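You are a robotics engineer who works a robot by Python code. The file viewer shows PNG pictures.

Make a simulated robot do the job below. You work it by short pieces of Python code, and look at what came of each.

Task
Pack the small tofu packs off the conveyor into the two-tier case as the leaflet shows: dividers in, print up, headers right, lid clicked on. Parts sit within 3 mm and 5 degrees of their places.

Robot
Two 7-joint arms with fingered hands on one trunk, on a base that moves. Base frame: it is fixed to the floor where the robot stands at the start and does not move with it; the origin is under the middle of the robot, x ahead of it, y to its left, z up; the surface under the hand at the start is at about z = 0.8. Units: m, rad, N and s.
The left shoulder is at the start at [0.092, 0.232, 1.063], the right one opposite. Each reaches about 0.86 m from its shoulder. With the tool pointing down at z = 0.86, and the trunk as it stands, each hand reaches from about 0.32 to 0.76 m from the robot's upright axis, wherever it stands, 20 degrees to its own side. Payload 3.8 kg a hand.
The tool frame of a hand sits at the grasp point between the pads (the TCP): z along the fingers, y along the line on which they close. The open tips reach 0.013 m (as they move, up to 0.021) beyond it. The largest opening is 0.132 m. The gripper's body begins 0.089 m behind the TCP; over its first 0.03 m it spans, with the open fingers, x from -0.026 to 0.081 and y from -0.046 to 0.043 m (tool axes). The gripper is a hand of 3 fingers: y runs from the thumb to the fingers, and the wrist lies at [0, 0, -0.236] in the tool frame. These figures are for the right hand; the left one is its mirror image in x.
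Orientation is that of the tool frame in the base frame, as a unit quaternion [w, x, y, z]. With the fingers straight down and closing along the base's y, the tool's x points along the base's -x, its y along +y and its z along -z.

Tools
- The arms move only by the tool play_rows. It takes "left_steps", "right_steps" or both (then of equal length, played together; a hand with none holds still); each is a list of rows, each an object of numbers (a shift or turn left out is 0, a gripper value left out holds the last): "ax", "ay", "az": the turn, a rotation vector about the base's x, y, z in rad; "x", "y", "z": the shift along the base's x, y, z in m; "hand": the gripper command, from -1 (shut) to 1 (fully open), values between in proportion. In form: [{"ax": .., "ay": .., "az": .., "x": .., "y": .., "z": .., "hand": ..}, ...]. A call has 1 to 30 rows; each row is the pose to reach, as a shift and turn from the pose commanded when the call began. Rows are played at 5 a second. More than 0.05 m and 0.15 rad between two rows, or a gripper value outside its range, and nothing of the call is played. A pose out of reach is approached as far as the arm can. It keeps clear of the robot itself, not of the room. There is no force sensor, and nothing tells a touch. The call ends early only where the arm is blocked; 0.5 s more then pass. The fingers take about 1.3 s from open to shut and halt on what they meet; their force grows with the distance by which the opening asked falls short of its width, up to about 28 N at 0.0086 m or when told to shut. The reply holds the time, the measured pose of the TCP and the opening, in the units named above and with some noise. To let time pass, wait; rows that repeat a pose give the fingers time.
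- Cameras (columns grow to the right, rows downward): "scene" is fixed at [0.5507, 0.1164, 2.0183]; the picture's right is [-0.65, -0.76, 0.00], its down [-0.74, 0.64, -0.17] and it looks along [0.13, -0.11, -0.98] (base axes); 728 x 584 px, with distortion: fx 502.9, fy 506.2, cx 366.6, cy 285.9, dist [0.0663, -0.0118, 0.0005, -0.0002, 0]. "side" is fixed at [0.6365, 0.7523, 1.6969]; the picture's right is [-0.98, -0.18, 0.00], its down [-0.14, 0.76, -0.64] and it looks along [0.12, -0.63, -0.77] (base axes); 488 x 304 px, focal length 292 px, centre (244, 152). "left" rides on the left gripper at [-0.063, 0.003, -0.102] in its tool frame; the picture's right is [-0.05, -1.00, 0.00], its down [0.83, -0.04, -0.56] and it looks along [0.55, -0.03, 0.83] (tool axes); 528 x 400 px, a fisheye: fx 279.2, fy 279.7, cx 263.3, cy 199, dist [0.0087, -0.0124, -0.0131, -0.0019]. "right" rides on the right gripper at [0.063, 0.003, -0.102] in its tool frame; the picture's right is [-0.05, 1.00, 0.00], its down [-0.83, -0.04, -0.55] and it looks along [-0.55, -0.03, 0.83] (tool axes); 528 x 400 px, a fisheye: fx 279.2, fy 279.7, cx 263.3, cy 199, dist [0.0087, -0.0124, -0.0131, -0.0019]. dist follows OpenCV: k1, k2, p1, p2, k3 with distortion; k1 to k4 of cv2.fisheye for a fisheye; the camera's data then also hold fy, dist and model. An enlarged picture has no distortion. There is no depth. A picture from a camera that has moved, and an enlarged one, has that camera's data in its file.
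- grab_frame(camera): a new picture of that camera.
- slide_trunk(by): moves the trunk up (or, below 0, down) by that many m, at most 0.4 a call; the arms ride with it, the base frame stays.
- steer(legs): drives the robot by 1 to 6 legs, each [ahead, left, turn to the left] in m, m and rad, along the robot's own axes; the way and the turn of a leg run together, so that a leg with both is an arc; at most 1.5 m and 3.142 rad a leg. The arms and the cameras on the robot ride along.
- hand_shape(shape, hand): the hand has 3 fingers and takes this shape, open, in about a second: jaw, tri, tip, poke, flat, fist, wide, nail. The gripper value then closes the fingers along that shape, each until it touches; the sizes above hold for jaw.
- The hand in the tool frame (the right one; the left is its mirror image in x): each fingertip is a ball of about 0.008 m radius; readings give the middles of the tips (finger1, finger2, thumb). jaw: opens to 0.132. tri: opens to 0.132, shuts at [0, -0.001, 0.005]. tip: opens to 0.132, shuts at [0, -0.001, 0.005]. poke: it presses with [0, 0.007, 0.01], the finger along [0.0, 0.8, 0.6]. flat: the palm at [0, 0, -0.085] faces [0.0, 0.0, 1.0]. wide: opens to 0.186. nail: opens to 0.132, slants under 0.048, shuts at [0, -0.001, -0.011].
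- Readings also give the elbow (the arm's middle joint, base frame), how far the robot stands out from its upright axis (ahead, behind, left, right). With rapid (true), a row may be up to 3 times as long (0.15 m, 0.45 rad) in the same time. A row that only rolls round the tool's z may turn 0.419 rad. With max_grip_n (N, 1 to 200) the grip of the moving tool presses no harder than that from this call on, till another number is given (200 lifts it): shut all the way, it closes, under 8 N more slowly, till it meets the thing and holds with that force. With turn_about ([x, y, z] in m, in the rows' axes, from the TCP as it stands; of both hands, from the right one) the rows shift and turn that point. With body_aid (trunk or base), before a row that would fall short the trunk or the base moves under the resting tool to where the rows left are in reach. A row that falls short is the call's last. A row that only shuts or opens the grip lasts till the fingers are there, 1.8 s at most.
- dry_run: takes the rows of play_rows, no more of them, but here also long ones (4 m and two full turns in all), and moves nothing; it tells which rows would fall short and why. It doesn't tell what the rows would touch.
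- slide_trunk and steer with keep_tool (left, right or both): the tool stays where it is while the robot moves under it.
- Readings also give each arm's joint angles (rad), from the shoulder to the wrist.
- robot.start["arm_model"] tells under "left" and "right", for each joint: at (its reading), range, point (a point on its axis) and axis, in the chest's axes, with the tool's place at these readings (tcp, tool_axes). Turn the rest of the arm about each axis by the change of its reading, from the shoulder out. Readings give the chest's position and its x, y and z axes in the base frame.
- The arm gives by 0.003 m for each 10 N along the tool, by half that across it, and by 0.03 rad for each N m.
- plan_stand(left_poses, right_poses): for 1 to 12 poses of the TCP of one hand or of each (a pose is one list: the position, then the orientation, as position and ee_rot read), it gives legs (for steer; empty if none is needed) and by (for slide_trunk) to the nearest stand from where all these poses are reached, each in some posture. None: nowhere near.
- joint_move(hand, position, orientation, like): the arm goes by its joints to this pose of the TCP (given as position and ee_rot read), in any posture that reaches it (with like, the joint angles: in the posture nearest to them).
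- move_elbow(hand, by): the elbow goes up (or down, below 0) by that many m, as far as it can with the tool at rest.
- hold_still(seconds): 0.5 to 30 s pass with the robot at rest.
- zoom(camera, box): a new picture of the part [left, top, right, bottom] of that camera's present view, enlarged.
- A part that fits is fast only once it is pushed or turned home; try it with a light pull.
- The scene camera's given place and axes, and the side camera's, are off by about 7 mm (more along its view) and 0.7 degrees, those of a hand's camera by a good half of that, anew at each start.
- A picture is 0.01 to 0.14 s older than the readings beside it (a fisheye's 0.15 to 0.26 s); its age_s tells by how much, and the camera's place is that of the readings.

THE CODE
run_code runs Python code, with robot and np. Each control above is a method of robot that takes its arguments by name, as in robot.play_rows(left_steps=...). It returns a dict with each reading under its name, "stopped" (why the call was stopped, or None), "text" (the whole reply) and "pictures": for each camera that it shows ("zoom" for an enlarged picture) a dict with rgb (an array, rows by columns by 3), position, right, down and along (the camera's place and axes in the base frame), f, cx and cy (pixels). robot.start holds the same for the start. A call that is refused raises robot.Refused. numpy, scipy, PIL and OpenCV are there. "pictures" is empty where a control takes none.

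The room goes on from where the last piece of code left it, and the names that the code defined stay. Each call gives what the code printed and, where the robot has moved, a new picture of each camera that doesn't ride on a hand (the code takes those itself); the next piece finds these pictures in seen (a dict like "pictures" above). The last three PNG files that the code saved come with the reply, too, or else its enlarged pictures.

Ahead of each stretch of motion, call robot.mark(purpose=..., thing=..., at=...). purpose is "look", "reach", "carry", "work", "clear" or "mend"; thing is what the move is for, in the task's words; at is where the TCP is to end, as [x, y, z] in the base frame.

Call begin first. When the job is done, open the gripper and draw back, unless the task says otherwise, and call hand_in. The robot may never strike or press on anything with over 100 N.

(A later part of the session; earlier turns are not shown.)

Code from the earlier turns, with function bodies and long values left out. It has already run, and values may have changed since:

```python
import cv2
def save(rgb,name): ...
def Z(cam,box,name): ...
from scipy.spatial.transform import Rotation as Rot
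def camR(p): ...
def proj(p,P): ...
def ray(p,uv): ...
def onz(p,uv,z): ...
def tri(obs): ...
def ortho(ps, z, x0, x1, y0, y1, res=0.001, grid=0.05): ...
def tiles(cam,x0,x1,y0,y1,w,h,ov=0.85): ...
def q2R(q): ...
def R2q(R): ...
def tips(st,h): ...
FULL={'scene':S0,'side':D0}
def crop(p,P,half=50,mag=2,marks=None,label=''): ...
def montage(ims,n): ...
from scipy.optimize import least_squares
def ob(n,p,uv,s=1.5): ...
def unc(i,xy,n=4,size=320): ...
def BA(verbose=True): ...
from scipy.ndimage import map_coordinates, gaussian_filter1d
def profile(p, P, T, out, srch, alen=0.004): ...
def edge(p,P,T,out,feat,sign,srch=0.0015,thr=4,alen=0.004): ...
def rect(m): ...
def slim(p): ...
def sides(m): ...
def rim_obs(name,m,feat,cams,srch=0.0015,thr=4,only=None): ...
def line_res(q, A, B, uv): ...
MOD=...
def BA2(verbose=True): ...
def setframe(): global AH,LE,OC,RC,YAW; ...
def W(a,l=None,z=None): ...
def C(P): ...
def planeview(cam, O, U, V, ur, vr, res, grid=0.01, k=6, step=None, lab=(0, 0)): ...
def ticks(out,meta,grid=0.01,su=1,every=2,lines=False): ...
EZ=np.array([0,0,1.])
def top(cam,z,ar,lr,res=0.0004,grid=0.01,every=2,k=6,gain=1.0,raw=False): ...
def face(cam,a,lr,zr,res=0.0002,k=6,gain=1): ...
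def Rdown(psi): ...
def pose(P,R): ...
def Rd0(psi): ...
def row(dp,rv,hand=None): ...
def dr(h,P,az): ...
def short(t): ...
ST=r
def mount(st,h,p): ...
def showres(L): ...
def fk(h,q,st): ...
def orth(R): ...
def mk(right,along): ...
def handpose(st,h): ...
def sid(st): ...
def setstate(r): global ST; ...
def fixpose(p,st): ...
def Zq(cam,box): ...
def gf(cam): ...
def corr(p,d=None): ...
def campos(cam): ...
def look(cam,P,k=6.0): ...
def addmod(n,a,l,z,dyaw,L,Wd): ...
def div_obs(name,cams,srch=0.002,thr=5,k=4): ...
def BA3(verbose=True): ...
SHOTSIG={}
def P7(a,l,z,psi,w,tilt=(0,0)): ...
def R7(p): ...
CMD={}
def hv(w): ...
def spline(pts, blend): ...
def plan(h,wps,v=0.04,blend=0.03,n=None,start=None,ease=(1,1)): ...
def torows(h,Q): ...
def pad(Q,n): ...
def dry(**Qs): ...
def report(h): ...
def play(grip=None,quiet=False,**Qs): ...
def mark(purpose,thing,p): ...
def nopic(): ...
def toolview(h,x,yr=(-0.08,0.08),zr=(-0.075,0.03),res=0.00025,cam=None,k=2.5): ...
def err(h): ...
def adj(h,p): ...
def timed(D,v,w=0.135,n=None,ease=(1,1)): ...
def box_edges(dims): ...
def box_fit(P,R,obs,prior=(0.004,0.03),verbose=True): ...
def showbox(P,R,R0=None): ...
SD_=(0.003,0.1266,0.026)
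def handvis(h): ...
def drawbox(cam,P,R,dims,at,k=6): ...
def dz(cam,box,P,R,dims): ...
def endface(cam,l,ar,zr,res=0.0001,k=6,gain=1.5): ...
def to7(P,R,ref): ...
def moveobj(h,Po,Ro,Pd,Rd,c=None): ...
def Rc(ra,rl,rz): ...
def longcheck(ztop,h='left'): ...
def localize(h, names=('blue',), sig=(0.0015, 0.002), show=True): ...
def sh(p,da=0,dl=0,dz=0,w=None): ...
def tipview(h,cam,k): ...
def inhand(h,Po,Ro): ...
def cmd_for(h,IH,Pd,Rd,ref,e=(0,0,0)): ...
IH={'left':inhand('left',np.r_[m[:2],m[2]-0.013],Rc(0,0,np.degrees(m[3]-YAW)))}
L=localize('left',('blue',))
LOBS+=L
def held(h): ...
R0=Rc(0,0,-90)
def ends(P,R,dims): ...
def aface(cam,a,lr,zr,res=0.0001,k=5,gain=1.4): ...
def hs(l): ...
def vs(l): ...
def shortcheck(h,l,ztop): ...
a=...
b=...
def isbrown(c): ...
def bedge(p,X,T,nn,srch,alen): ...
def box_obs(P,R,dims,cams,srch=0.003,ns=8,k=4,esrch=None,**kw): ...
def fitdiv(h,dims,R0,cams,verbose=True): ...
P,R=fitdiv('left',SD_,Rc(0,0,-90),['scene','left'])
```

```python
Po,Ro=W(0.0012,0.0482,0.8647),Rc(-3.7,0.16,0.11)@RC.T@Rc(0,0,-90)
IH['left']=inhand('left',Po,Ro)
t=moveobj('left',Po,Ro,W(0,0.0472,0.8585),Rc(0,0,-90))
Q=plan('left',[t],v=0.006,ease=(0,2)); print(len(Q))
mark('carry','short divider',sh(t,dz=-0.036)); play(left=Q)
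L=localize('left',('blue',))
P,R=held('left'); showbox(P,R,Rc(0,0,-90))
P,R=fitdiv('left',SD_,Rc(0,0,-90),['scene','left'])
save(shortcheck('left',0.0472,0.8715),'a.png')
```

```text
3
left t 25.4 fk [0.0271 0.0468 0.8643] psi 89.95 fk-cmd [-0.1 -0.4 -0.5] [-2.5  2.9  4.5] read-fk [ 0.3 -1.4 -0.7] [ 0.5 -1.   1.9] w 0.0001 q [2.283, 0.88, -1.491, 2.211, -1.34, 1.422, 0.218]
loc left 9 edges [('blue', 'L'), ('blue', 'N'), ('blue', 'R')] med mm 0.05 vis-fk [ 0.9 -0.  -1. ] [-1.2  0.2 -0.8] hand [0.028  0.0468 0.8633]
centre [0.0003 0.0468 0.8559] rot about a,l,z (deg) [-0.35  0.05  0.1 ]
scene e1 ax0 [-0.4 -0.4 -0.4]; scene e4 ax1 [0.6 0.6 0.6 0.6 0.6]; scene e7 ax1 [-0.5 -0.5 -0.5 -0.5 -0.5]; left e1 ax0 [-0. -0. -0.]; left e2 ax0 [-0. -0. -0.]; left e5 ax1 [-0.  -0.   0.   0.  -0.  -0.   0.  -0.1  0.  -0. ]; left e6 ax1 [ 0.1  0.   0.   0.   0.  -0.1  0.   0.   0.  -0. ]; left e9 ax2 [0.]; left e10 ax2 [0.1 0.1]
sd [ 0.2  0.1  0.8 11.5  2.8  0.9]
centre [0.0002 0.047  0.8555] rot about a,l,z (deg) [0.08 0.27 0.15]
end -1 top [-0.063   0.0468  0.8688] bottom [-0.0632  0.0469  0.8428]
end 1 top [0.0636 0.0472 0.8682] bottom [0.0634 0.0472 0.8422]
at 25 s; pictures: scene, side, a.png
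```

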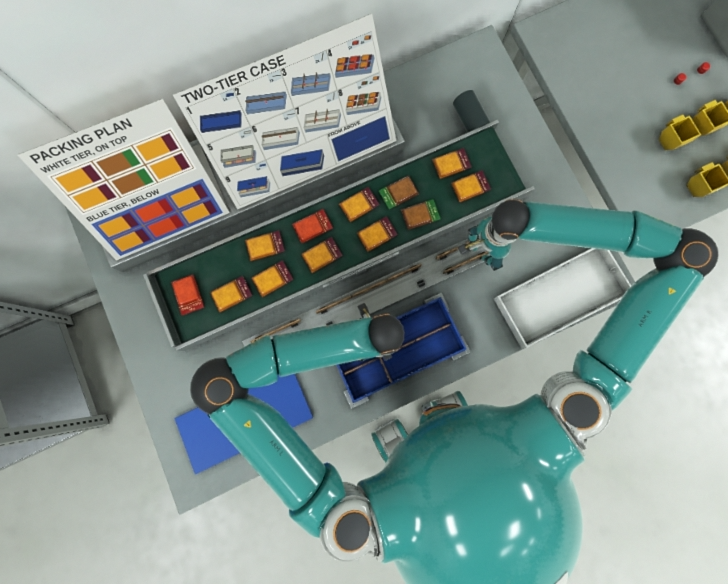

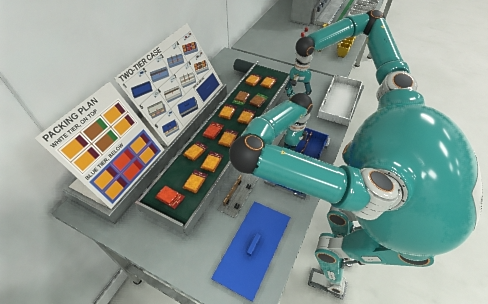

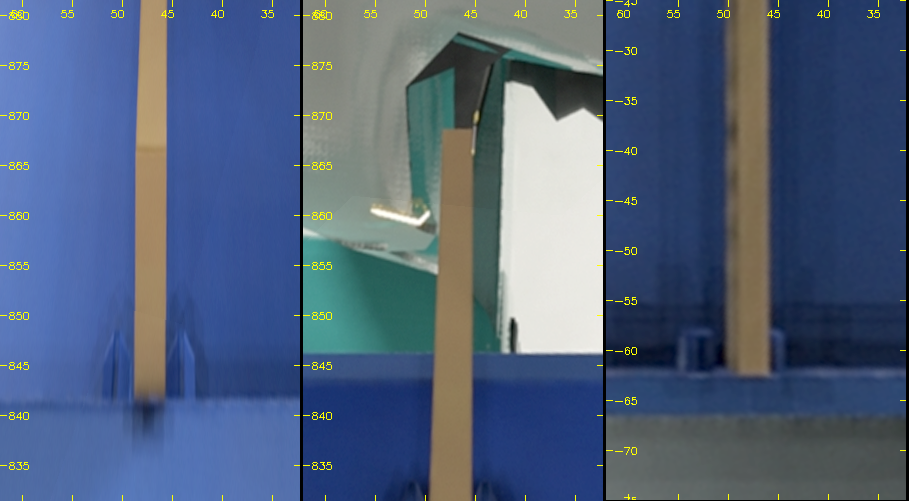

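```python
c=CMD['left']
Q=np.array([sh(c,-0.0003,0.0001,z) for z in(-0.002,-0.006,-0.012,-0.018,-0.024,-0.030,-0.034,-0.0355,-0.036)])
mark('carry','short divider',Q[-1]); play(left=Q)
L=localize('left',('blue',))
P,R=held('left'); showbox(P,R,Rc(0,0,-90))
save(hs([shortcheck('left',0.0472,0.8355),gf('left')['rgb']]),'a.png')
L=localize('right',('sRN','sRF','white2'),sig=(0.003,0.002)); report('right')
```

```text
left t 27.3 fk [0.0274 0.0466 0.8328] psi 89.95 fk-cmd [ 0.5 -0.7  4.1] [-4.2 -0.6  4.1] read-fk [-2.  -1.4 -0.6] [0.2 2.2 2.1] w 0.0001 q [2.255, 0.859, -1.553, 2.222, -1.417, 1.37, 0.241]
loc left 10 edges [('blue', 'L'), ('blue', 'N'), ('blue', 'R')] med mm 0.07 vis-fk [ 0.2  0.5 -2.2] [-1.5  0.4 -2.1] hand [0.0276 0.0471 0.8306]
centre [-0.0001  0.0472  0.8231] rot about a,l,z (deg) [-0.46 -0.14  0.  ]
loc right 9 edges [('sRF', 'F'), ('sRN', 'N'), ('sRN', 'R')] med mm 0.03 vis-fk [ 2.6 -0.3 -1.7] [ 0.1 -0.1 -0.2] hand [ 0.1225 -0.2745  0.8744]
right t 27.3 fk [ 0.1199 -0.2741  0.8761] psi 0.02 fk-cmd [-0.8  0.7  1.1] [-0.6  1.3 -0. ] read-fk [-1.  -0.6  0.2] [-2.6  1.1  0.1] w 0.0177 q [2.159, 1.592, -1.545, 2.11, 1.808, -1.445, 0.969]
at 27 s; pictures: scene, side, a.png
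```

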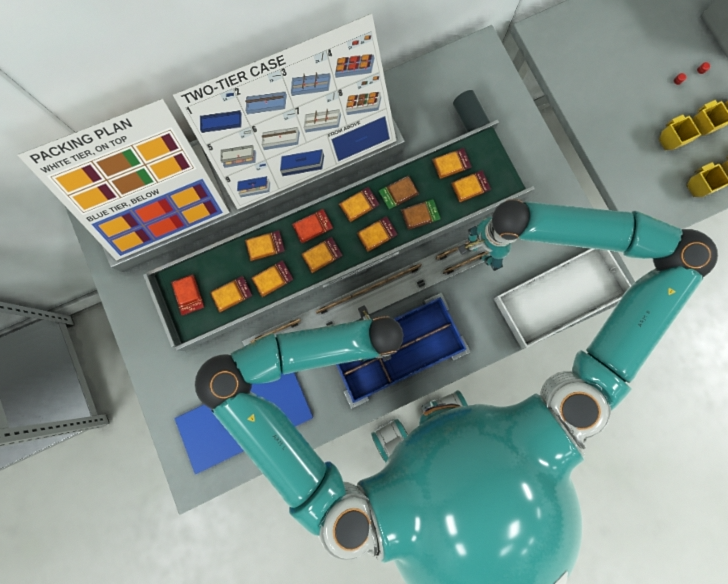

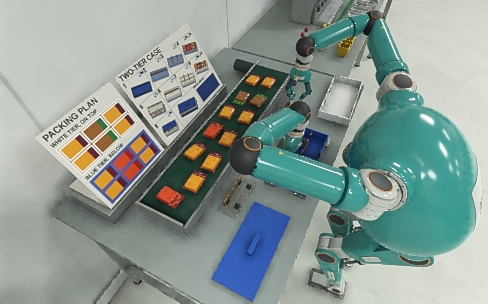

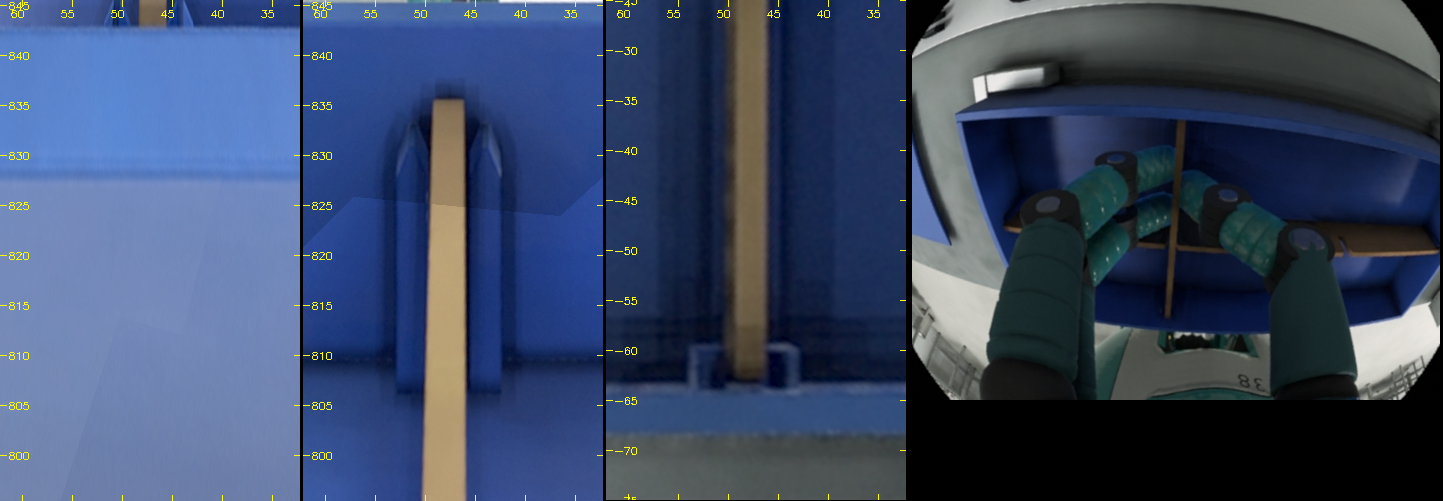

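```python
LOBS=[o for o in LOBS if o[2].get('shot')!=('right',19.5)]+L; SHOTSIG[('right',sid(ST))]=[0.0012]*3+[0.002]*3
from scipy import ndimage as ndi
ZS=0.8695
def findpacks(z=ZS,ar=(0.222,0.392),lr=(-0.40,0.435),res=0.00025):
    o,m=top('scene',z,ar,lr,res,raw=True); f=cv2.GaussianBlur(o,(0,0),1).astype(int)
    mask=(f[...,0]>f[...,1]+3)|(f[...,1]>92)
    mask=ndi.binary_opening(ndi.binary_fill_holes(ndi.binary_closing(mask,iterations=3)),iterations=4); lab,n=ndi.label(mask); out=[]
    for i in range(1,n+1):
        pts=np.argwhere(lab==i)
        if not 0.0032<len(pts)*res*res<0.0052: continue
        A=np.c_[ar[1]-pts[:,0]*res,lr[1]-pts[:,1]*res]; col=f[pts[:,0],pts[:,1]]
        (cx,cy),(w,h),ang=cv2.minAreaRect((A*1000).astype(np.float32)); ang=np.radians(ang)+(0 if w>h else np.pi/2); c=np.array([cx,cy])/1000
        u=np.array([np.cos(ang),np.sin(ang)]); s=(A-c)@u; mid=np.median(col[np.abs(s)<0.012],0)
        d=[np.linalg.norm(np.median(col[(k*s>0.024)&(k*s<0.034)],0)-mid) for k in(1,-1)]
        if d[1]>d[0]: u=-u
        kind='chilli' if mid[0]>2.2*mid[1] else ('braised' if mid[0]>185 else 'spice')
        yaw=(np.degrees(np.arctan2(u[1],u[0]))+90+180)%360-180
        out.append(dict(kind=kind,a=c[0],l=c[1],yaw=yaw,size=(round(max(w,h),1),round(min(w,h),1))))
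    return sorted(out,key=lambda d:-d['l']),o
PK,o=findpacks()
for i,p in enumerate(PK): print(i,p['kind'],'%.4f %.4f %.1f'%(p['a'],p['l'],p['yaw']),p['size'])
z=Zq('scene',[45,120,235,265]); save(z['rgb'],'a.png'); LZ=z
```

```text
0 chilli 0.3151 0.3916 -93.9 (83.7, 53.9)
1 braised 0.2748 0.3004 3.1 (83.7, 53.4)
2 braised 0.2685 0.2000 5.9 (83.4, 53.4)
3 braised 0.3488 0.1852 -8.1 (83.5, 53.6)
4 braised 0.2726 0.0718 5.8 (83.3, 53.5)
5 chilli 0.3458 0.0640 2.3 (83.6, 53.7)
6 braised 0.3487 -0.0601 6.8 (83.5, 53.5)
7 braised 0.2643 -0.0684 5.4 (83.6, 53.4)
8 spice 0.3361 -0.1599 -176.5 (82.6, 53.1)
9 spice 0.2644 -0.1835 -6.1 (82.8, 53.0)
10 braised 0.3484 -0.3081 -4.3 (83.6, 53.5)
11 braised 0.2768 -0.3243 -2.2 (83.7, 53.4)
at 27 s; pictures: a.png
```

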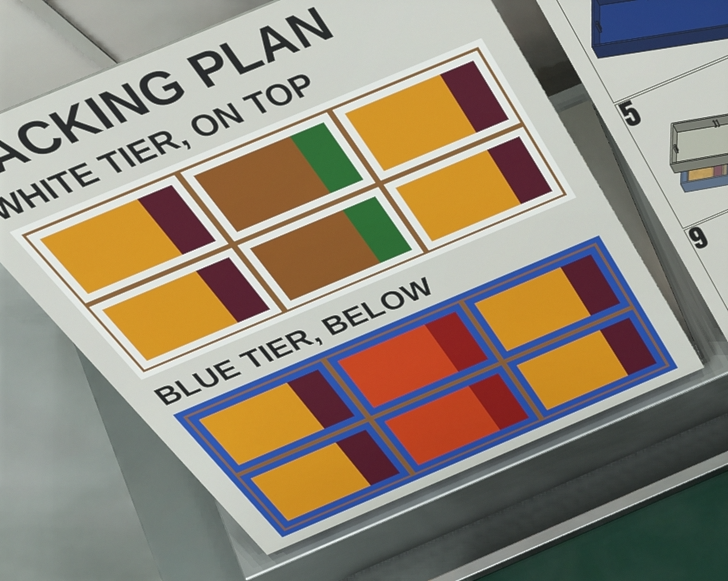

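```python
def rectify(c):
    H=cv2.getPerspectiveTransform(np.float32(c),np.float32([[0,0],[291*4,0],[291*4,135.4*4],[0,135.4*4]])); o=cv2.warpPerspective(LZ['rgb'],H,(291*4,542),flags=cv2.INTER_CUBIC)
    return ticks(o,((-0.1455,0.1455),(-0.0677,0.0677),0.00025),0.005,-1,2)
save(vs([rectify([(174,414),(599,236),(678,370),(281,537)])]),'a.png')
```

```text
at 27 s; pictures: a.png
```

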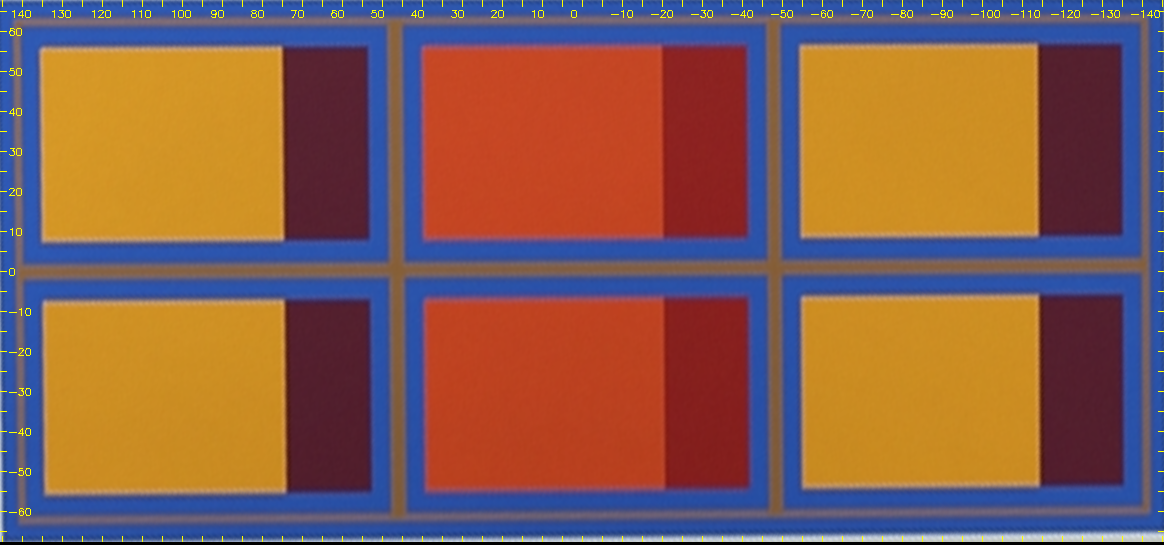

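```python
def packgrip(p,psi,z,w,off=0.009):
    y=np.radians(p['yaw']); return P7(p['a']-off*np.sin(y),p['l']+off*np.cos(y),z,psi+y,w)
def lead(h,Q,n): return np.vstack([np.tile(CMD[h],(max(0,n-len(Q)),1)),Q])
c=CMD['left'].copy(); op=sh(c,dz=0.002,w=0.018)
mark('clear','short divider',sh(op,dz=0.06)); play(left=[sh(c,w=0.018)],quiet=True)
hovL=packgrip(PK[4],np.pi,0.925,0.060)
up=sh(op,dz=0.075); up2=sh(hovL,dz=0.01)
QL=plan('left',[up,up2,hovL],v=0.04,blend=[0.035,0.02],ease=(1,2))
gR=sh(CMD['right'],-0.0012,0,-0.047); QR=lead('right',plan('right',[gR],v=0.018,ease=(1,2)),len(QL))
print(len(QL),dry(left=QL,right=QR))
mark('reach','short divider',gR); play(left=QL,right=QR)
L=localize('right',('sRN','sRF','white2'),sig=(0.003,0.002))
save(hs([gf('left')['rgb'],gf('right')['rgb'],tipview('right','right',3)[:400]]),'a.png')
```

```text
16 ok
left t 32.0 fk [0.2732 0.0804 0.9264] psi 185.78 fk-cmd [ 1.5 -0.3  1.4] [3.6 3.  4.3] read-fk [-0.3 -0.7 -1.9] [-0.8 -2.4 -2.4] w 0.0592 q [2.342, 0.799, -1.621, 1.237, -1.197, 1.531, 1.002]
right t 32.0 fk [ 0.119  -0.2749  0.8303] psi 0.02 fk-cmd [-0.5 -0.1  2.3] [-1.6  3.  -1.4] read-fk [-0.7 -0.2 -1.1] [ 1.2 -0.2  1.5] w 0.0177 q [2.058, 1.567, -1.58, 2.129, 1.712, -1.344, 0.995]
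loc right 8 edges [('sRF', 'F'), ('sRN', 'N'), ('sRN', 'R')] med mm 0.03 vis-fk [ 2.4  0.9 -2.7] [ 0.1 -0.1  0.2] hand [ 0.1214 -0.274   0.8276]
at 32 s; pictures: scene, side, a.png
```

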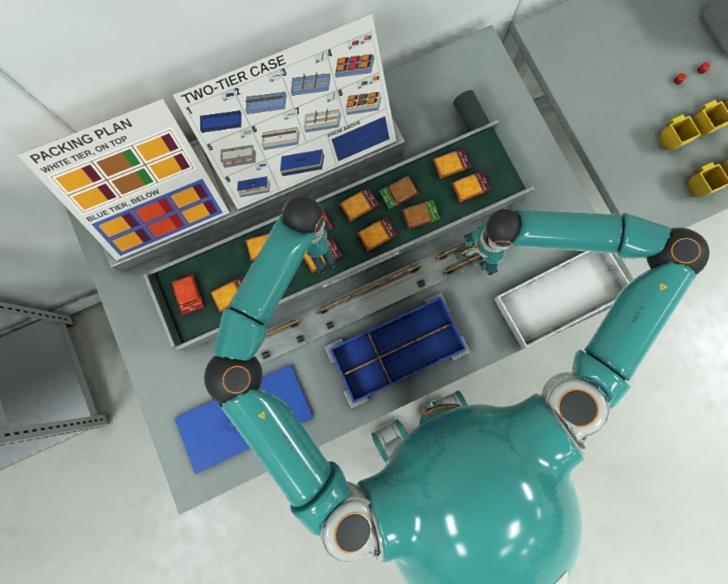

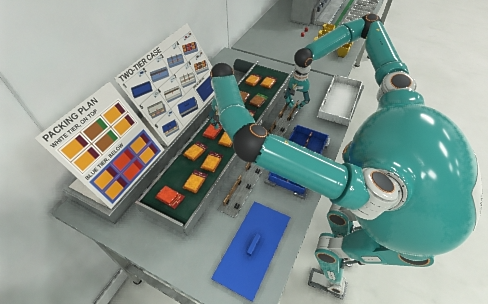

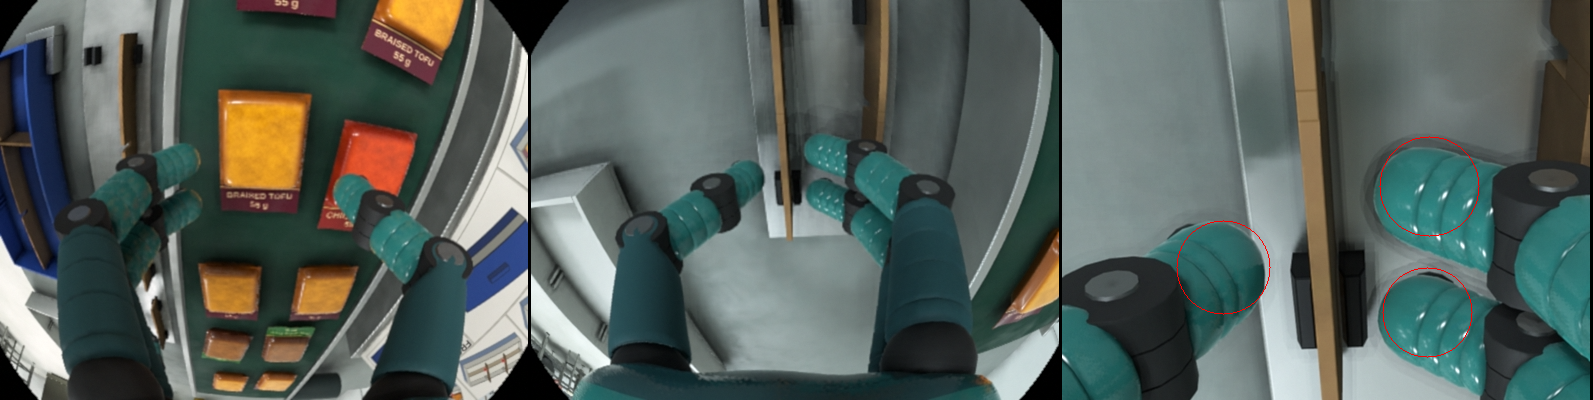

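```python
LOBS+=L; SHOTSIG[('right',sid(ST))]=[0.0012]*3+[0.002]*3
def lean(ih,deg):
    Rx=Rot.from_rotvec([np.radians(deg),0,0]).as_matrix(); c=np.array([0,0,0.005]); return c+Rx@(ih[0]-c),Rx@ih[1]
m=MOD['sRN']; IH['right']=lean(inhand('right',np.r_[m[:2],m[2]-0.013],Rc(0,0,np.degrees(m[3]-YAW))),3.8)
c=sh(CMD['right'],w=0)
mark('reach','short divider',c); play(right=[c],grip=28,quiet=True); print(ST['right_gripper_width'])
ref=c.copy(); ref[3]+=np.pi/2
tgt=cmd_for('right',IH['right'],W(0,-0.0475,0.861),Rc(0,0,90),ref,(0.0,0.0,-0.0005))
up=sh(c,dz=0.055); ov=sh(tgt,dz=0.012)
Q=plan('right',[up,ov,tgt],v=0.035,blend=[0.02,0.03],start=c,ease=(1,2)); print(len(Q),dry(right=Q))
mark('carry','short divider',tgt); play(right=Q)
L=localize('right',('blue',),sig=(0.003,0.002))
P,R=held('right'); showbox(P,R,Rc(0,0,90))
P,R=fitdiv('right',SD_,Rc(0,0,90),['scene','right','side'])
save(hs([gf('right')['rgb'],shortcheck('right',-0.0475,0.875)]),'a.png')
```

```text
0.0001
15 ok
right t 37.0 fk [ 0.0278 -0.0464  0.8732] psi 89.94 fk-cmd [-0.4  0.4  1.8] [ 0.7  3.2 -1.3] read-fk [ 0.9  0.7 -0.7] [0.2 1.7 0. ] w 0.0001 q [2.225, 0.988, -1.407, 2.272, 1.785, -1.368, 0.195]
loc right 13 edges [('blue', 'F'), ('blue', 'L'), ('blue', 'N'), ('blue', 'R')] med mm 0.03 vis-fk [ 0.1  0.8 -1.5] [-0.5  0.7 -1.4] hand [ 0.0279 -0.0456  0.8718]
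centre [-0.0003 -0.0463  0.862 ] rot about a,l,z (deg) [ 0.01  0.23 -0.15]
scene e3 ax0 [-0.4 -0.4 -0.4]; scene e5 ax1 [-0.4 -0.4 -0.4 -0.3 -0.3]; scene e6 ax1 [0.2 0.1 0.2 0.1 0.2]; right e1 ax0 [0. 0. 0.]; right e5 ax1 [-0.   0.  -0.4  0.   0.   0.   0.   0.1  0.1]; right e6 ax1 [ 0.  -0.   0.  -0.  -0.1 -0.  -0.  -0.  -0. ]; right e10 ax2 [-0. -0.]; side e1 ax0 [-0.1 -0.1 -0.1]; side e2 ax0 [0.1 0.1 0.1]; side e5 ax1 [0.  0.2 0.3 0.5 0.6]; side e6 ax1 [0.5 0.5 0.3 0.2 0.2 0.2]; side e9 ax2 [0.6 0.2]; side e10 ax2 [-0.5 -0.1]
sd [0.1 0.1 0.2 3.9 2.8 1. ]
centre [-0.0007 -0.0469  0.8625] rot about a,l,z (deg) [ 0.91 -0.4  -0.27]
end -1 top [ 0.0625 -0.0474  0.8759] bottom [ 0.0626 -0.0469  0.8499]
end 1 top [-0.0641 -0.0468  0.875 ] bottom [-0.064  -0.0464  0.849 ]
at 37 s; pictures: scene, side, a.png
```

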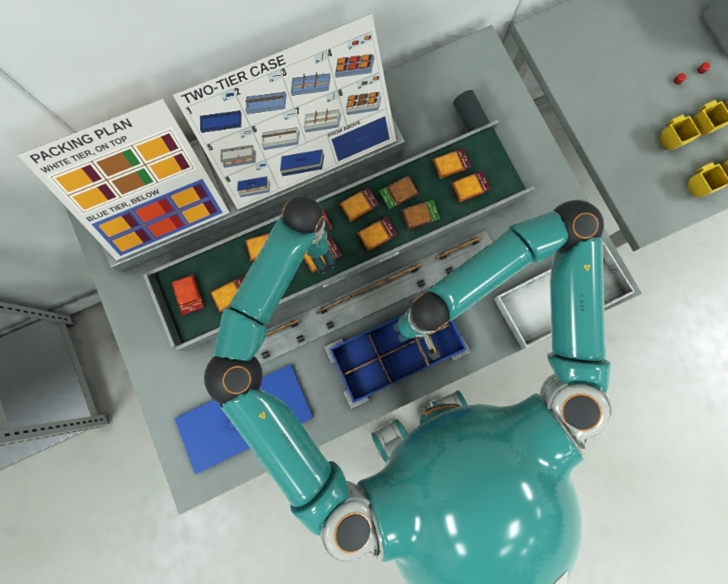

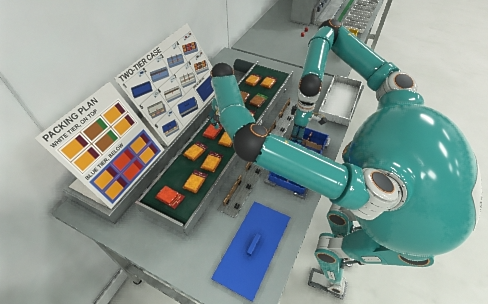

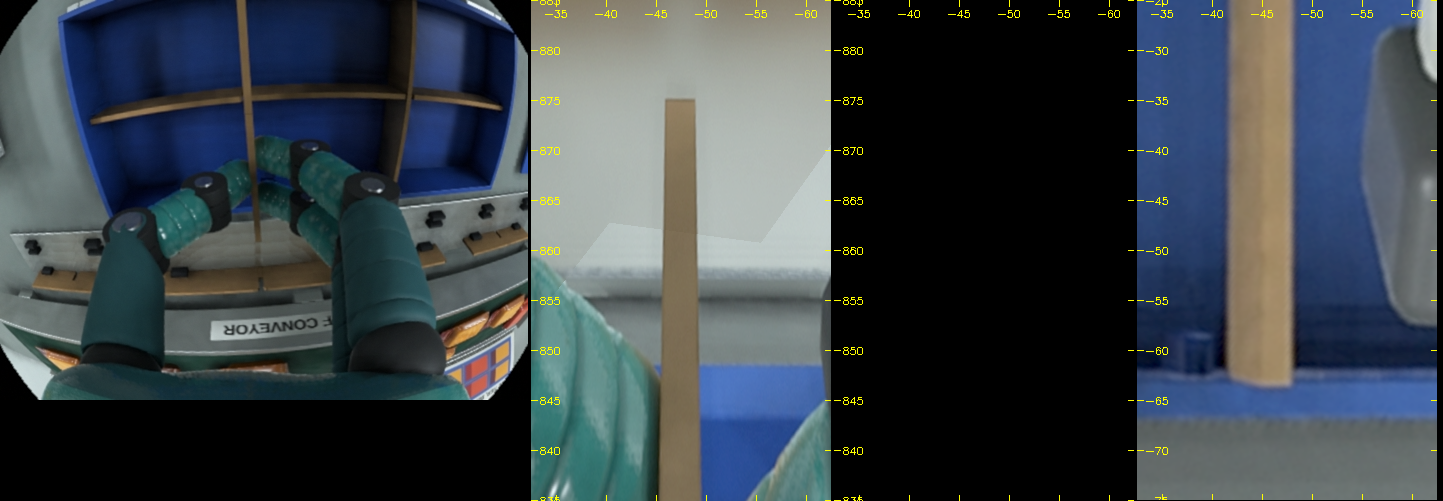

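```python
LOBS+=L; SHOTSIG[('right',sid(ST))]=[0.0012]*3+[0.002]*3
IH['right']=inhand('right',P,R)
t=moveobj('right',P,R,W(0.0,-0.0475,0.8625),Rc(0.4,0,0)@RC.T@Rc(0,0,90))
Q=np.array([sh(t,0,0,z) for z in(-0.003,-0.006,-0.010,-0.016,-0.022,-0.028,-0.034,-0.039,-0.0415,-0.042)])
mark('carry','short divider',Q[-1]); play(right=Q)
L=localize('right',('blue',),sig=(0.003,0.002))
P,R=held('right'); showbox(P,R,Rc(0,0,90))
save(hs([gf('right')['rgb'],shortcheck('right',-0.0475,0.8355),aface('side',-0.0635,(-0.0625,-0.0325),(0.80,0.85)),endface('side',-0.046,(-0.07,0.07),(0.80,0.85),res=0.0003)]),'a.png')
```

```text
right t 39.2 fk [ 0.0287 -0.048   0.8324] psi 90.19 fk-cmd [-0.3 -0.9  3.1] [ 2.4 -0.8  2.1] read-fk [ 0.4  1.  -0.4] [-0.8 -0.7  1.9] w 0.0001 q [2.149, 0.953, -1.477, 2.276, 1.665, -1.321, 0.209]
loc right 12 edges [('blue', 'F'), ('blue', 'L'), ('blue', 'N'), ('blue', 'R')] med mm 0.04 vis-fk [ 0.4  1.6 -1.3] [-2.2  0.4 -1.5] hand [ 0.0291 -0.0464  0.8311]
centre [ 0.0004 -0.048   0.8219] rot about a,l,z (deg) [ 0.4  -0.25  0.19]
at 39 s; pictures: scene, side
```

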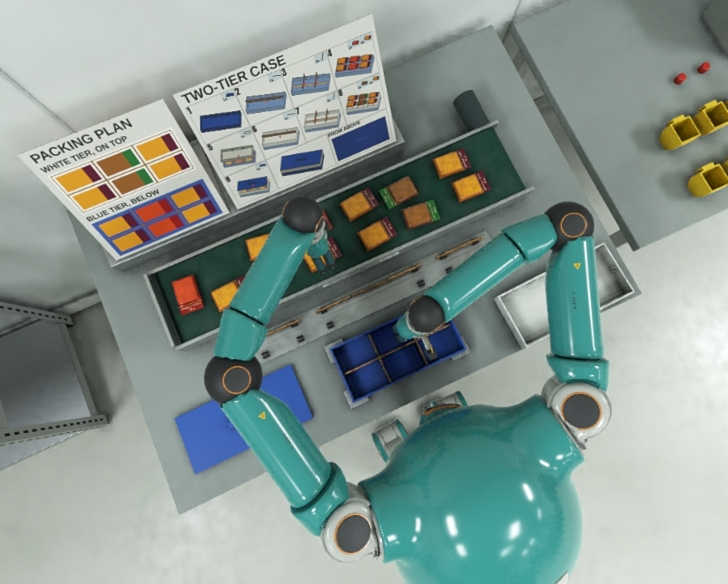

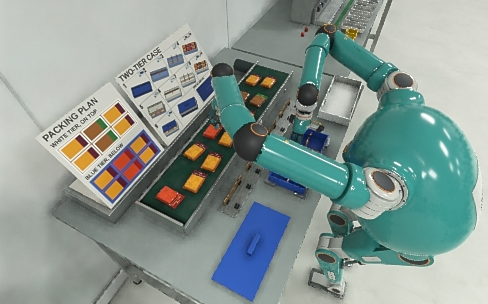

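```python
LOBS+=L; SHOTSIG[('right',sid(ST))]=[0.0012]*3+[0.002]*3
save(hs([shortcheck('right',-0.0475,0.8355)[:,:300],endface('side',-0.046,(-0.07,0.07),(0.80,0.85),res=0.0002)]),'a.png')
a=top('left',0.8695,(0.23,0.38),(-0.0,0.13),0.00025,k=3); b=top('scene',0.8695,(0.23,0.38),(-0.13,0.0),0.00025); c=top('left',0.8695,(0.23,0.38),(-0.13,0.0),0.00025,k=4)
save(hs([a,b,c]),'b.png')
save(hs([toolview('left',0.0),toolview('left',-0.012)]),'c.png'); report('left'); print(ST['left_fingertips'])
```

```text
left t 39.2 fk [0.2725 0.0791 0.9246] psi 185.78 fk-cmd [ 0.8 -1.6 -0.4] [3.1 1.  0.8] read-fk [0.  0.5 0. ] [ 1.3 -1.6 -1.7] w 0.0592 q [2.344, 0.798, -1.637, 1.241, -1.189, 1.517, 0.998]
[[-0.0118, 0.037, 0.0057], [0.0125, 0.0387, 0.0052], [0.0, -0.0388, 0.0045]]
at 39 s; pictures: a.png, b.png, c.png
```

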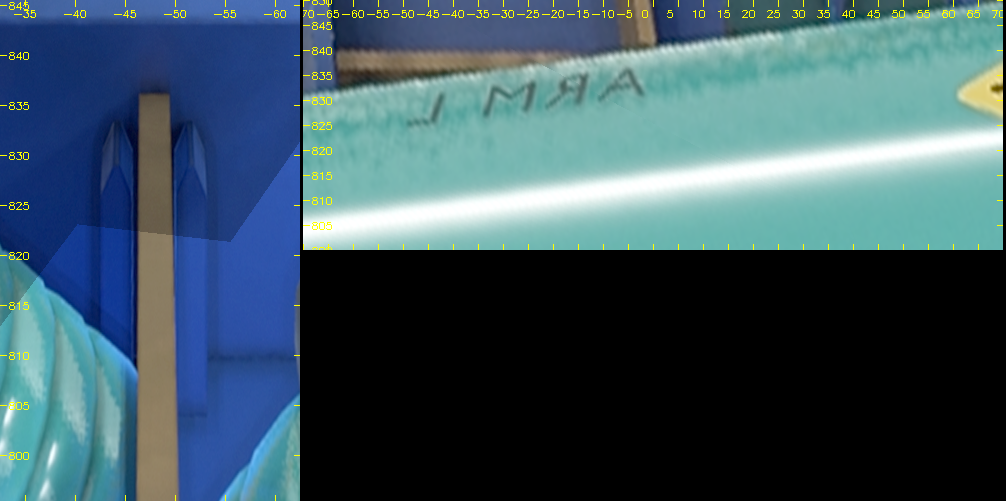

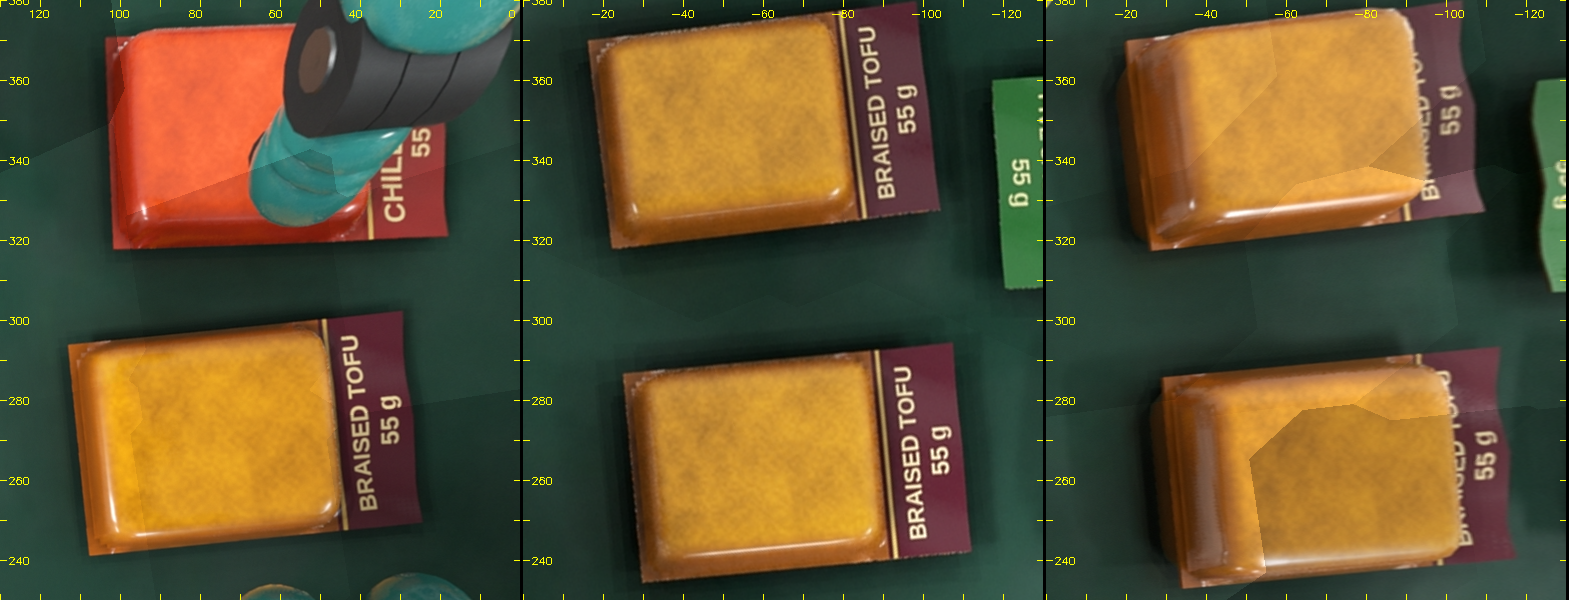

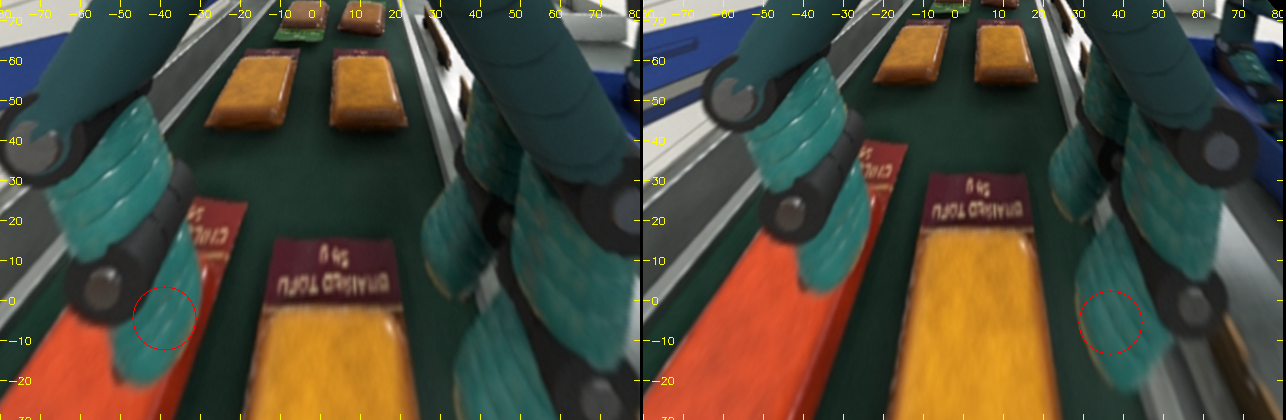

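```python
c=CMD['right'].copy()
mark('clear','short divider',sh(c,dz=0.06)); play(right=[sh(c,w=0.018)],quiet=True)
op=CMD['right'].copy()
hovR=packgrip(PK[11],0,0.915,0.055)
QR=plan('right',[sh(op,dz=0.08),sh(hovR,dz=0.02),hovR],v=0.04,blend=[0.035,0.03],ease=(1,2))
gL=sh(CMD['left'],-0.0015,-0.0015,-0.0456); QL=lead('left',plan('left',[gL],v=0.018,ease=(1,2)),len(QR))
print(len(QR),dry(left=QL,right=QR))
mark('reach','braised tofu pack',gL); play(left=QL,right=QR)
save(hs([gf('left')['rgb'],gf('right')['rgb']]),'a.png')
save(hs([top('left',0.870,(0.23,0.32),(0.01,0.13),0.0002,k=2.5),top('scene',0.8355,(-0.075,0.075),(-0.15,0.15),0.0004)]),'b.png')
```

```text
16 ok
left t 44.0 fk [0.2703 0.0794 0.8783] psi 185.78 fk-cmd [ 0.1  0.2 -1.1] [3.1 1.  1.1] read-fk [ 0.1 -1.1  0.6] [ 1.3 -1.6 -2. ] w 0.0592 q [2.288, 0.798, -1.653, 1.295, -1.23, 1.442, 1.033]
right t 44.0 fk [ 0.2773 -0.3136  0.9138] psi -2.23 fk-cmd [ 0.1  1.7 -1.2] [2.  0.2 2. ] read-fk [-0.7 -1.2  1.2] [-0.8  1.4 -1.5] w 0.0538 q [2.192, 1.285, -1.562, 1.339, 1.848, -1.574, 0.56]
at 44 s; pictures: scene, side, a.png, b.png
```

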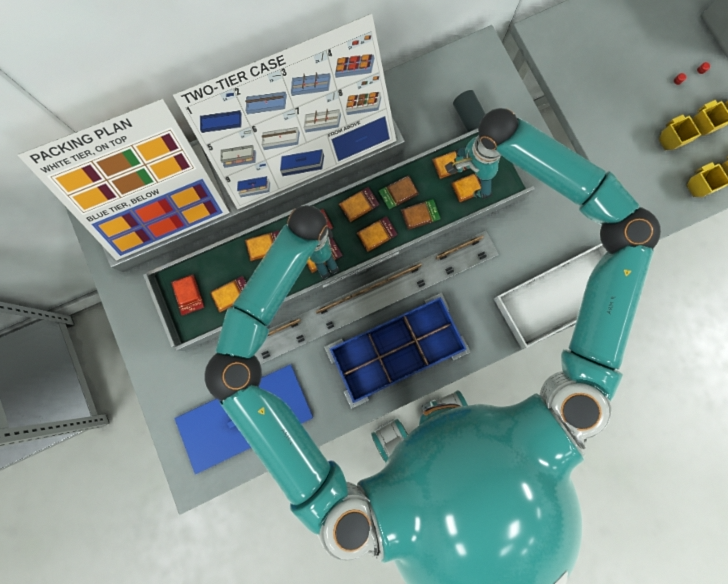

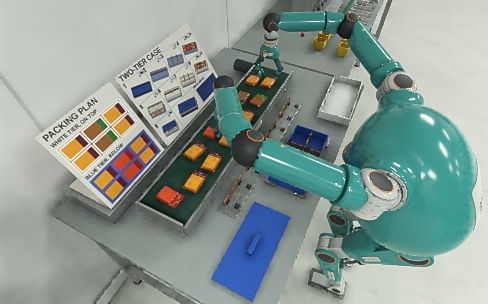

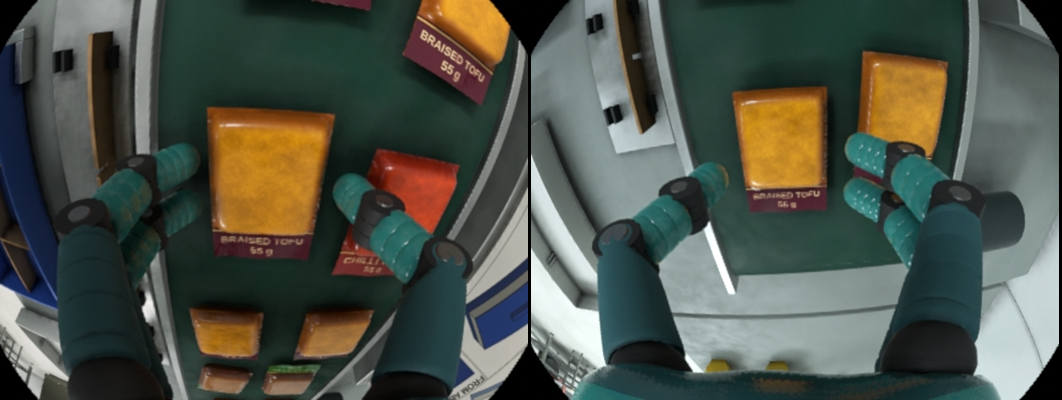

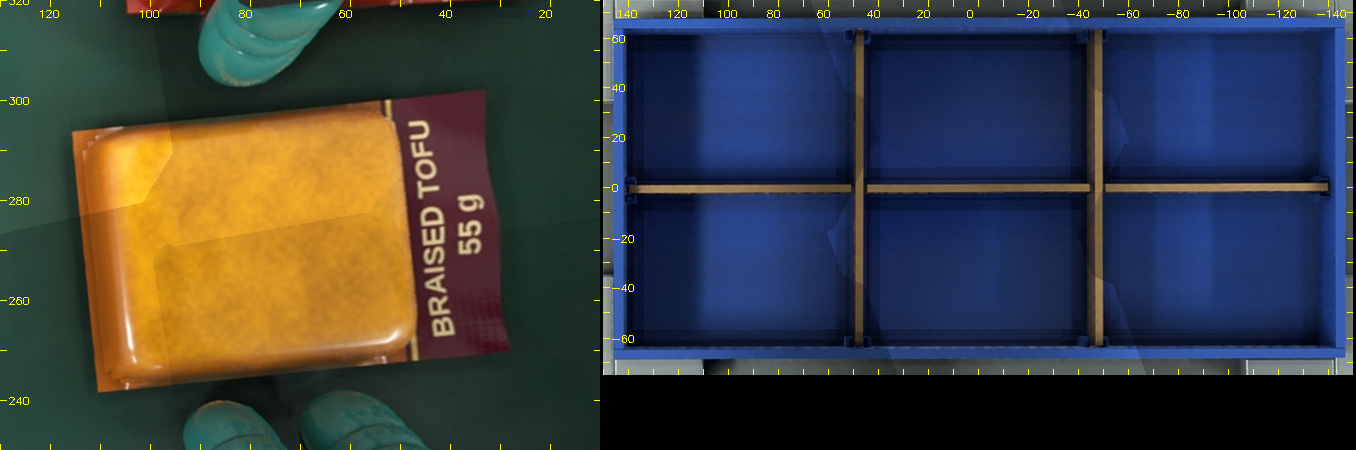

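```python
PL,PW=0.0828,0.0526
def cedge(p,X,T,nn,srch,alen=0.003,thr=5):
    pr=profile(corr(p),X,T,nn,srch+0.0006,alen)
    if pr is None: return None
    s,col,c,n,ppm=pr; ch=np.c_[col[:,0]-col[:,1],col[:,0]-col[:,2],0.35*col.sum(1)/3]
    g=np.linalg.norm(gaussian_filter1d(ch,5,axis=0,order=1,mode='nearest'),axis=1)*4; g[:6]=0; g[-6:]=0
    pk=[i for i in range(7,len(s)-7) if g[i]>=g[i-1] and g[i]>g[i+1] and g[i]>max(0.55*g.max(),1.5)]
    if not pk: return None
    i=pk[-1]; d=0.5*(g[i-1]-g[i+1])/(g[i-1]-2*g[i]+g[i+1]); return c+(s[i]+d*0.25)*n,g[i]
def fitpack(P,R,cams,prior=(0.003,0.003,0.002,0.01,0.01,0.05),srchs=(0.003,0.001),verbose=False):
    # R columns: across (ahead), along (to the tail), up
    Pp,Rp=P.copy(),R.copy()
    S=[(0,np.array([u,PL/2,0]),np.array([0,1.,0])) for u in(-.02,-.01,0,.01,.02)]+[(0,np.array([u,-PL/2,0]),np.array([0,-1.,0])) for u in(-.021,-.011,0,.011,.021)]
    S+=[(1,np.array([k*PW/2,v,0]),np.array([k*1.,0,0])) for k in(-1,1) for v in(0.037,0.031,-0.016,-0.024,-0.032)]
    for srch in srchs:
        obs=[]
        for cam in cams:
            pics={}
            for ax,m,n in S:
                X=P+R@m; kk=(np.sign(m[0]),np.sign(m[1])) if cam not in FULL else 0
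                if kk not in pics: pics[kk]=look(cam,P+R@np.array([0.013*kk[0],0.028*kk[1],0]),3) if cam not in FULL else look(cam,P,6)
                p=pics[kk]
                if p is None: continue
                e=cedge(p,X,R[:,ax],R@n,srch)
                if e is not None: q=corr(p); obs.append((cam,ax,m,q['position'],ray(q,e[0])[0],R@n))
        def res(x):
            Rr=Rp@Rot.from_rotvec(x[3:]).as_matrix(); r=[]
            for cam,ax,m,o,d,nn in obs:
                n=np.cross(d,Rr[:,ax]); n/=np.linalg.norm(n); n*=np.sign(n@nn); r.append((o-(Pp+Rp@x[:3]+Rr@m))@n/(0.0006 if m[1]<-0.04 else 0.0003))
            return np.r_[r,x/np.array(prior)]
        q=least_squares(res,np.zeros(6),x_scale=0.001,loss='soft_l1'); q=least_squares(res,q.x,x_scale=0.001,loss='cauchy'); P,R=Pp+Rp@q.x[:3],Rp@Rot.from_rotvec(q.x[3:]).as_matrix()
    if verbose: print(np.round(q.fun[:len(obs)]*.3,1))
    print('pack',len(obs),'edges med %.2f'%(np.median(np.abs(q.fun[:len(obs)]))*.3),end=' '); showbox(P,R); return P,R
def packpic(cam,P,R,res=0.0003):
    o,m=planeview(cam,P,-R[:,1],R[:,0],(-0.06,0.06),(-0.048,0.048),res,k=2.2 if cam not in FULL else 6,step=0.07)
    for u in np.arange(-PL/2,PL/2,0.003):
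        for k in(-1,1): cv2.circle(o,(int(round((u+0.06)/res)),int(round((0.048+k*PW/2)/res))),1,(0,255,255),-1)
    for v in np.arange(-PW/2,PW/2,0.003):
        for k in(-1,1): cv2.circle(o,(int(round((k*PL/2+0.06)/res)),int(round((0.048+v)/res))),1,(0,255,255),-1)
    return o
def pkpose(p): return W(p['a'],p['l'],0.870),Rc(0,0,p['yaw'])
P,R=fitpack(*pkpose(PK[4]),['left'],verbose=True); a=packpic('left',P,R)
c=sh(CMD['left'],w=0)
mark('reach','braised tofu pack',c); play(left=[c],grip=7); print(ST['left_fingertips'])
P,R=fitpack(P,R,['left'],verbose=True); IH['left']=inhand('left',P,R); print(IH['left'][0])
b=packpic('left',P,R)
P,R=fitpack(*pkpose(PK[11]),['right'],verbose=True)
save(hs([a,b,packpic('right',P,R)]),'a.png')
```

```text
[-0.  -0.   0.   0.   0.  -0.1 -0.   0.2 -0.2  0.   0.  -0.  -0.   0.   0.  -0.  -0.   0.  -0.   0. ]
pack 20 edges med 0.02 centre [0.2718 0.0719 0.8697] rot about a,l,z (deg) [ 0.03 -0.01  5.71]
left t 45.3 fk [0.2704 0.0793 0.8782] psi 185.78 fk-cmd [ 0.2  0.1 -1.2] [3.1 1.1 1.1] read-fk [ 0.1 -1.2  0.7] [ 1.3 -1.7 -2. ] w 0.0456 q [2.288, 0.798, -1.653, 1.295, -1.23, 1.442, 1.033]
[[-0.0117, 0.0318, 0.0043], [0.0119, 0.0316, 0.0052], [0.0001, -0.0319, 0.0035]]
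[-0.  -0.  -0.   0.   0.  -0.1 -0.   0.2 -0.2  0.   0.  -0.  -0.   0.   0.1  0.   0.   0.  -0.   0. ]
pack 20 edges med 0.02 centre [0.2724 0.0719 0.8704] rot about a,l,z (deg) [0.05 0.   5.53]
[ 0.0076 -0.0012  0.0078]
[-0.   0.   0.  -0.  -0.  -0.1 -0.   0.2 -0.1  0.1 -0.  -0.  -0.   0.   0.1 -0.  -0.   0.1  0.   0. ]
pack 20 edges med 0.03 centre [ 0.2732 -0.3239  0.8703] rot about a,l,z (deg) [-0.09 -0.04 -2.32]
at 45 s; pictures: scene, side, a.png
```

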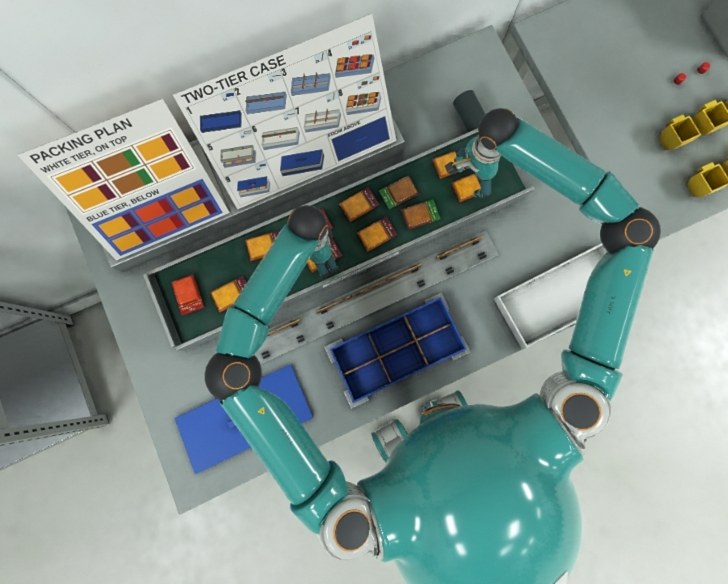

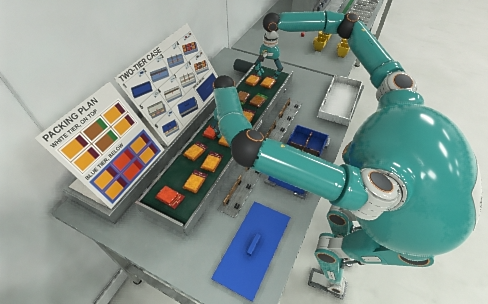

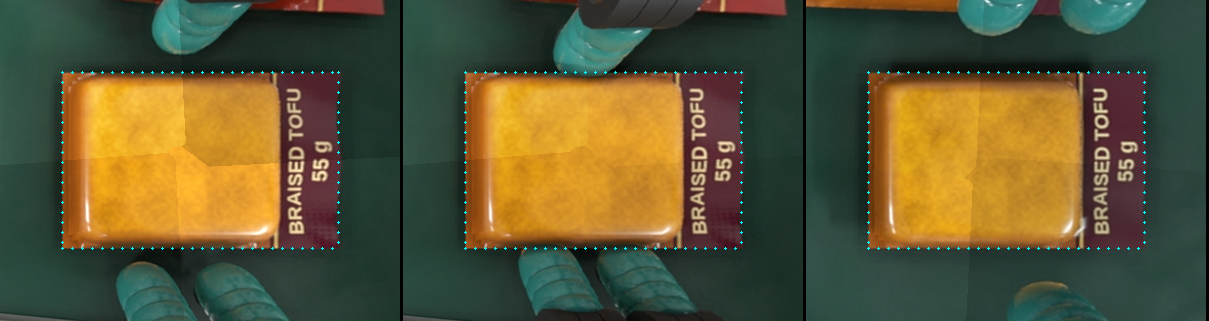

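```python
def carry(h,cell,zt,e=(0,0,0),dpsi=0,top_=None,v=0.042):
    c=CMD[h].copy(); ref=c.copy(); ref[3]+=dpsi
    t=cmd_for(h,IH[h],W(cell[0],cell[1],zt-IH[h][0][2]),RC,ref,e)
    zz=top_ or max(0.915,zt+0.035); up=c.copy(); up[2]=zz; ov=t.copy(); ov[2]=zz-0.005
    return plan(h,[up,ov,t],v=v,blend=[0.022,0.035],ease=(1,2))
Q=carry('left',(0.0325,0.095),0.862); print(len(Q),dry(left=Q))
mark('carry','braised tofu pack',Q[-1]); play(left=Q)
L=localize('left',('blue',),sig=(0.002,0.002))
P,R=held('left'); showbox(P,R); P,R=fitpack(P,R,['left'],verbose=True); IH['left']=inhand('left',P,R); print(IH['left'][0],ST['left_fingertips'])
save(hs([gf('left')['rgb'],packpic('left',P,R)]),'a.png')
```

```text
10 ok
left t 47.6 fk [0.03   0.1032 0.8619] psi 180.31 fk-cmd [-1.2  0.7 -0.1] [-1.3  3.  -1. ] read-fk [-0.5 -0.7  0.3] [ 0.1 -2.2 -0.1] w 0.0457 q [2.382, 1.124, -1.669, 2.339, -1.328, 1.258, 1.642]
loc left 12 edges [('blue', 'F'), ('blue', 'N'), ('blue', 'R')] med mm 0.05 vis-fk [ 0.  -2.2  2. ] [-0.6 -0.3 -0.5] hand [0.0301 0.101  0.8639]
centre [0.0313 0.0934 0.8561] rot about a,l,z (deg) [-0.1   0.15 -0.08]
[ 0.   0.  -0.  -0.1 -0.1 -0.2 -0.2  0.1 -0.2 -0.1 -0.  -0.   0.7  0.8  0.9 -0.1 -0.   0.1  0.1  0.3]
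pack 20 edges med 0.11 centre [0.0303 0.0948 0.8594] rot about a,l,z (deg) [3.06 0.01 0.39]
[ 0.0062 -0.0003  0.0045] [[-0.0119, 0.0298, 0.005], [0.0119, 0.0316, 0.0052], [0.0001, -0.0319, 0.0035]]
at 48 s; pictures: scene, side, a.png
```

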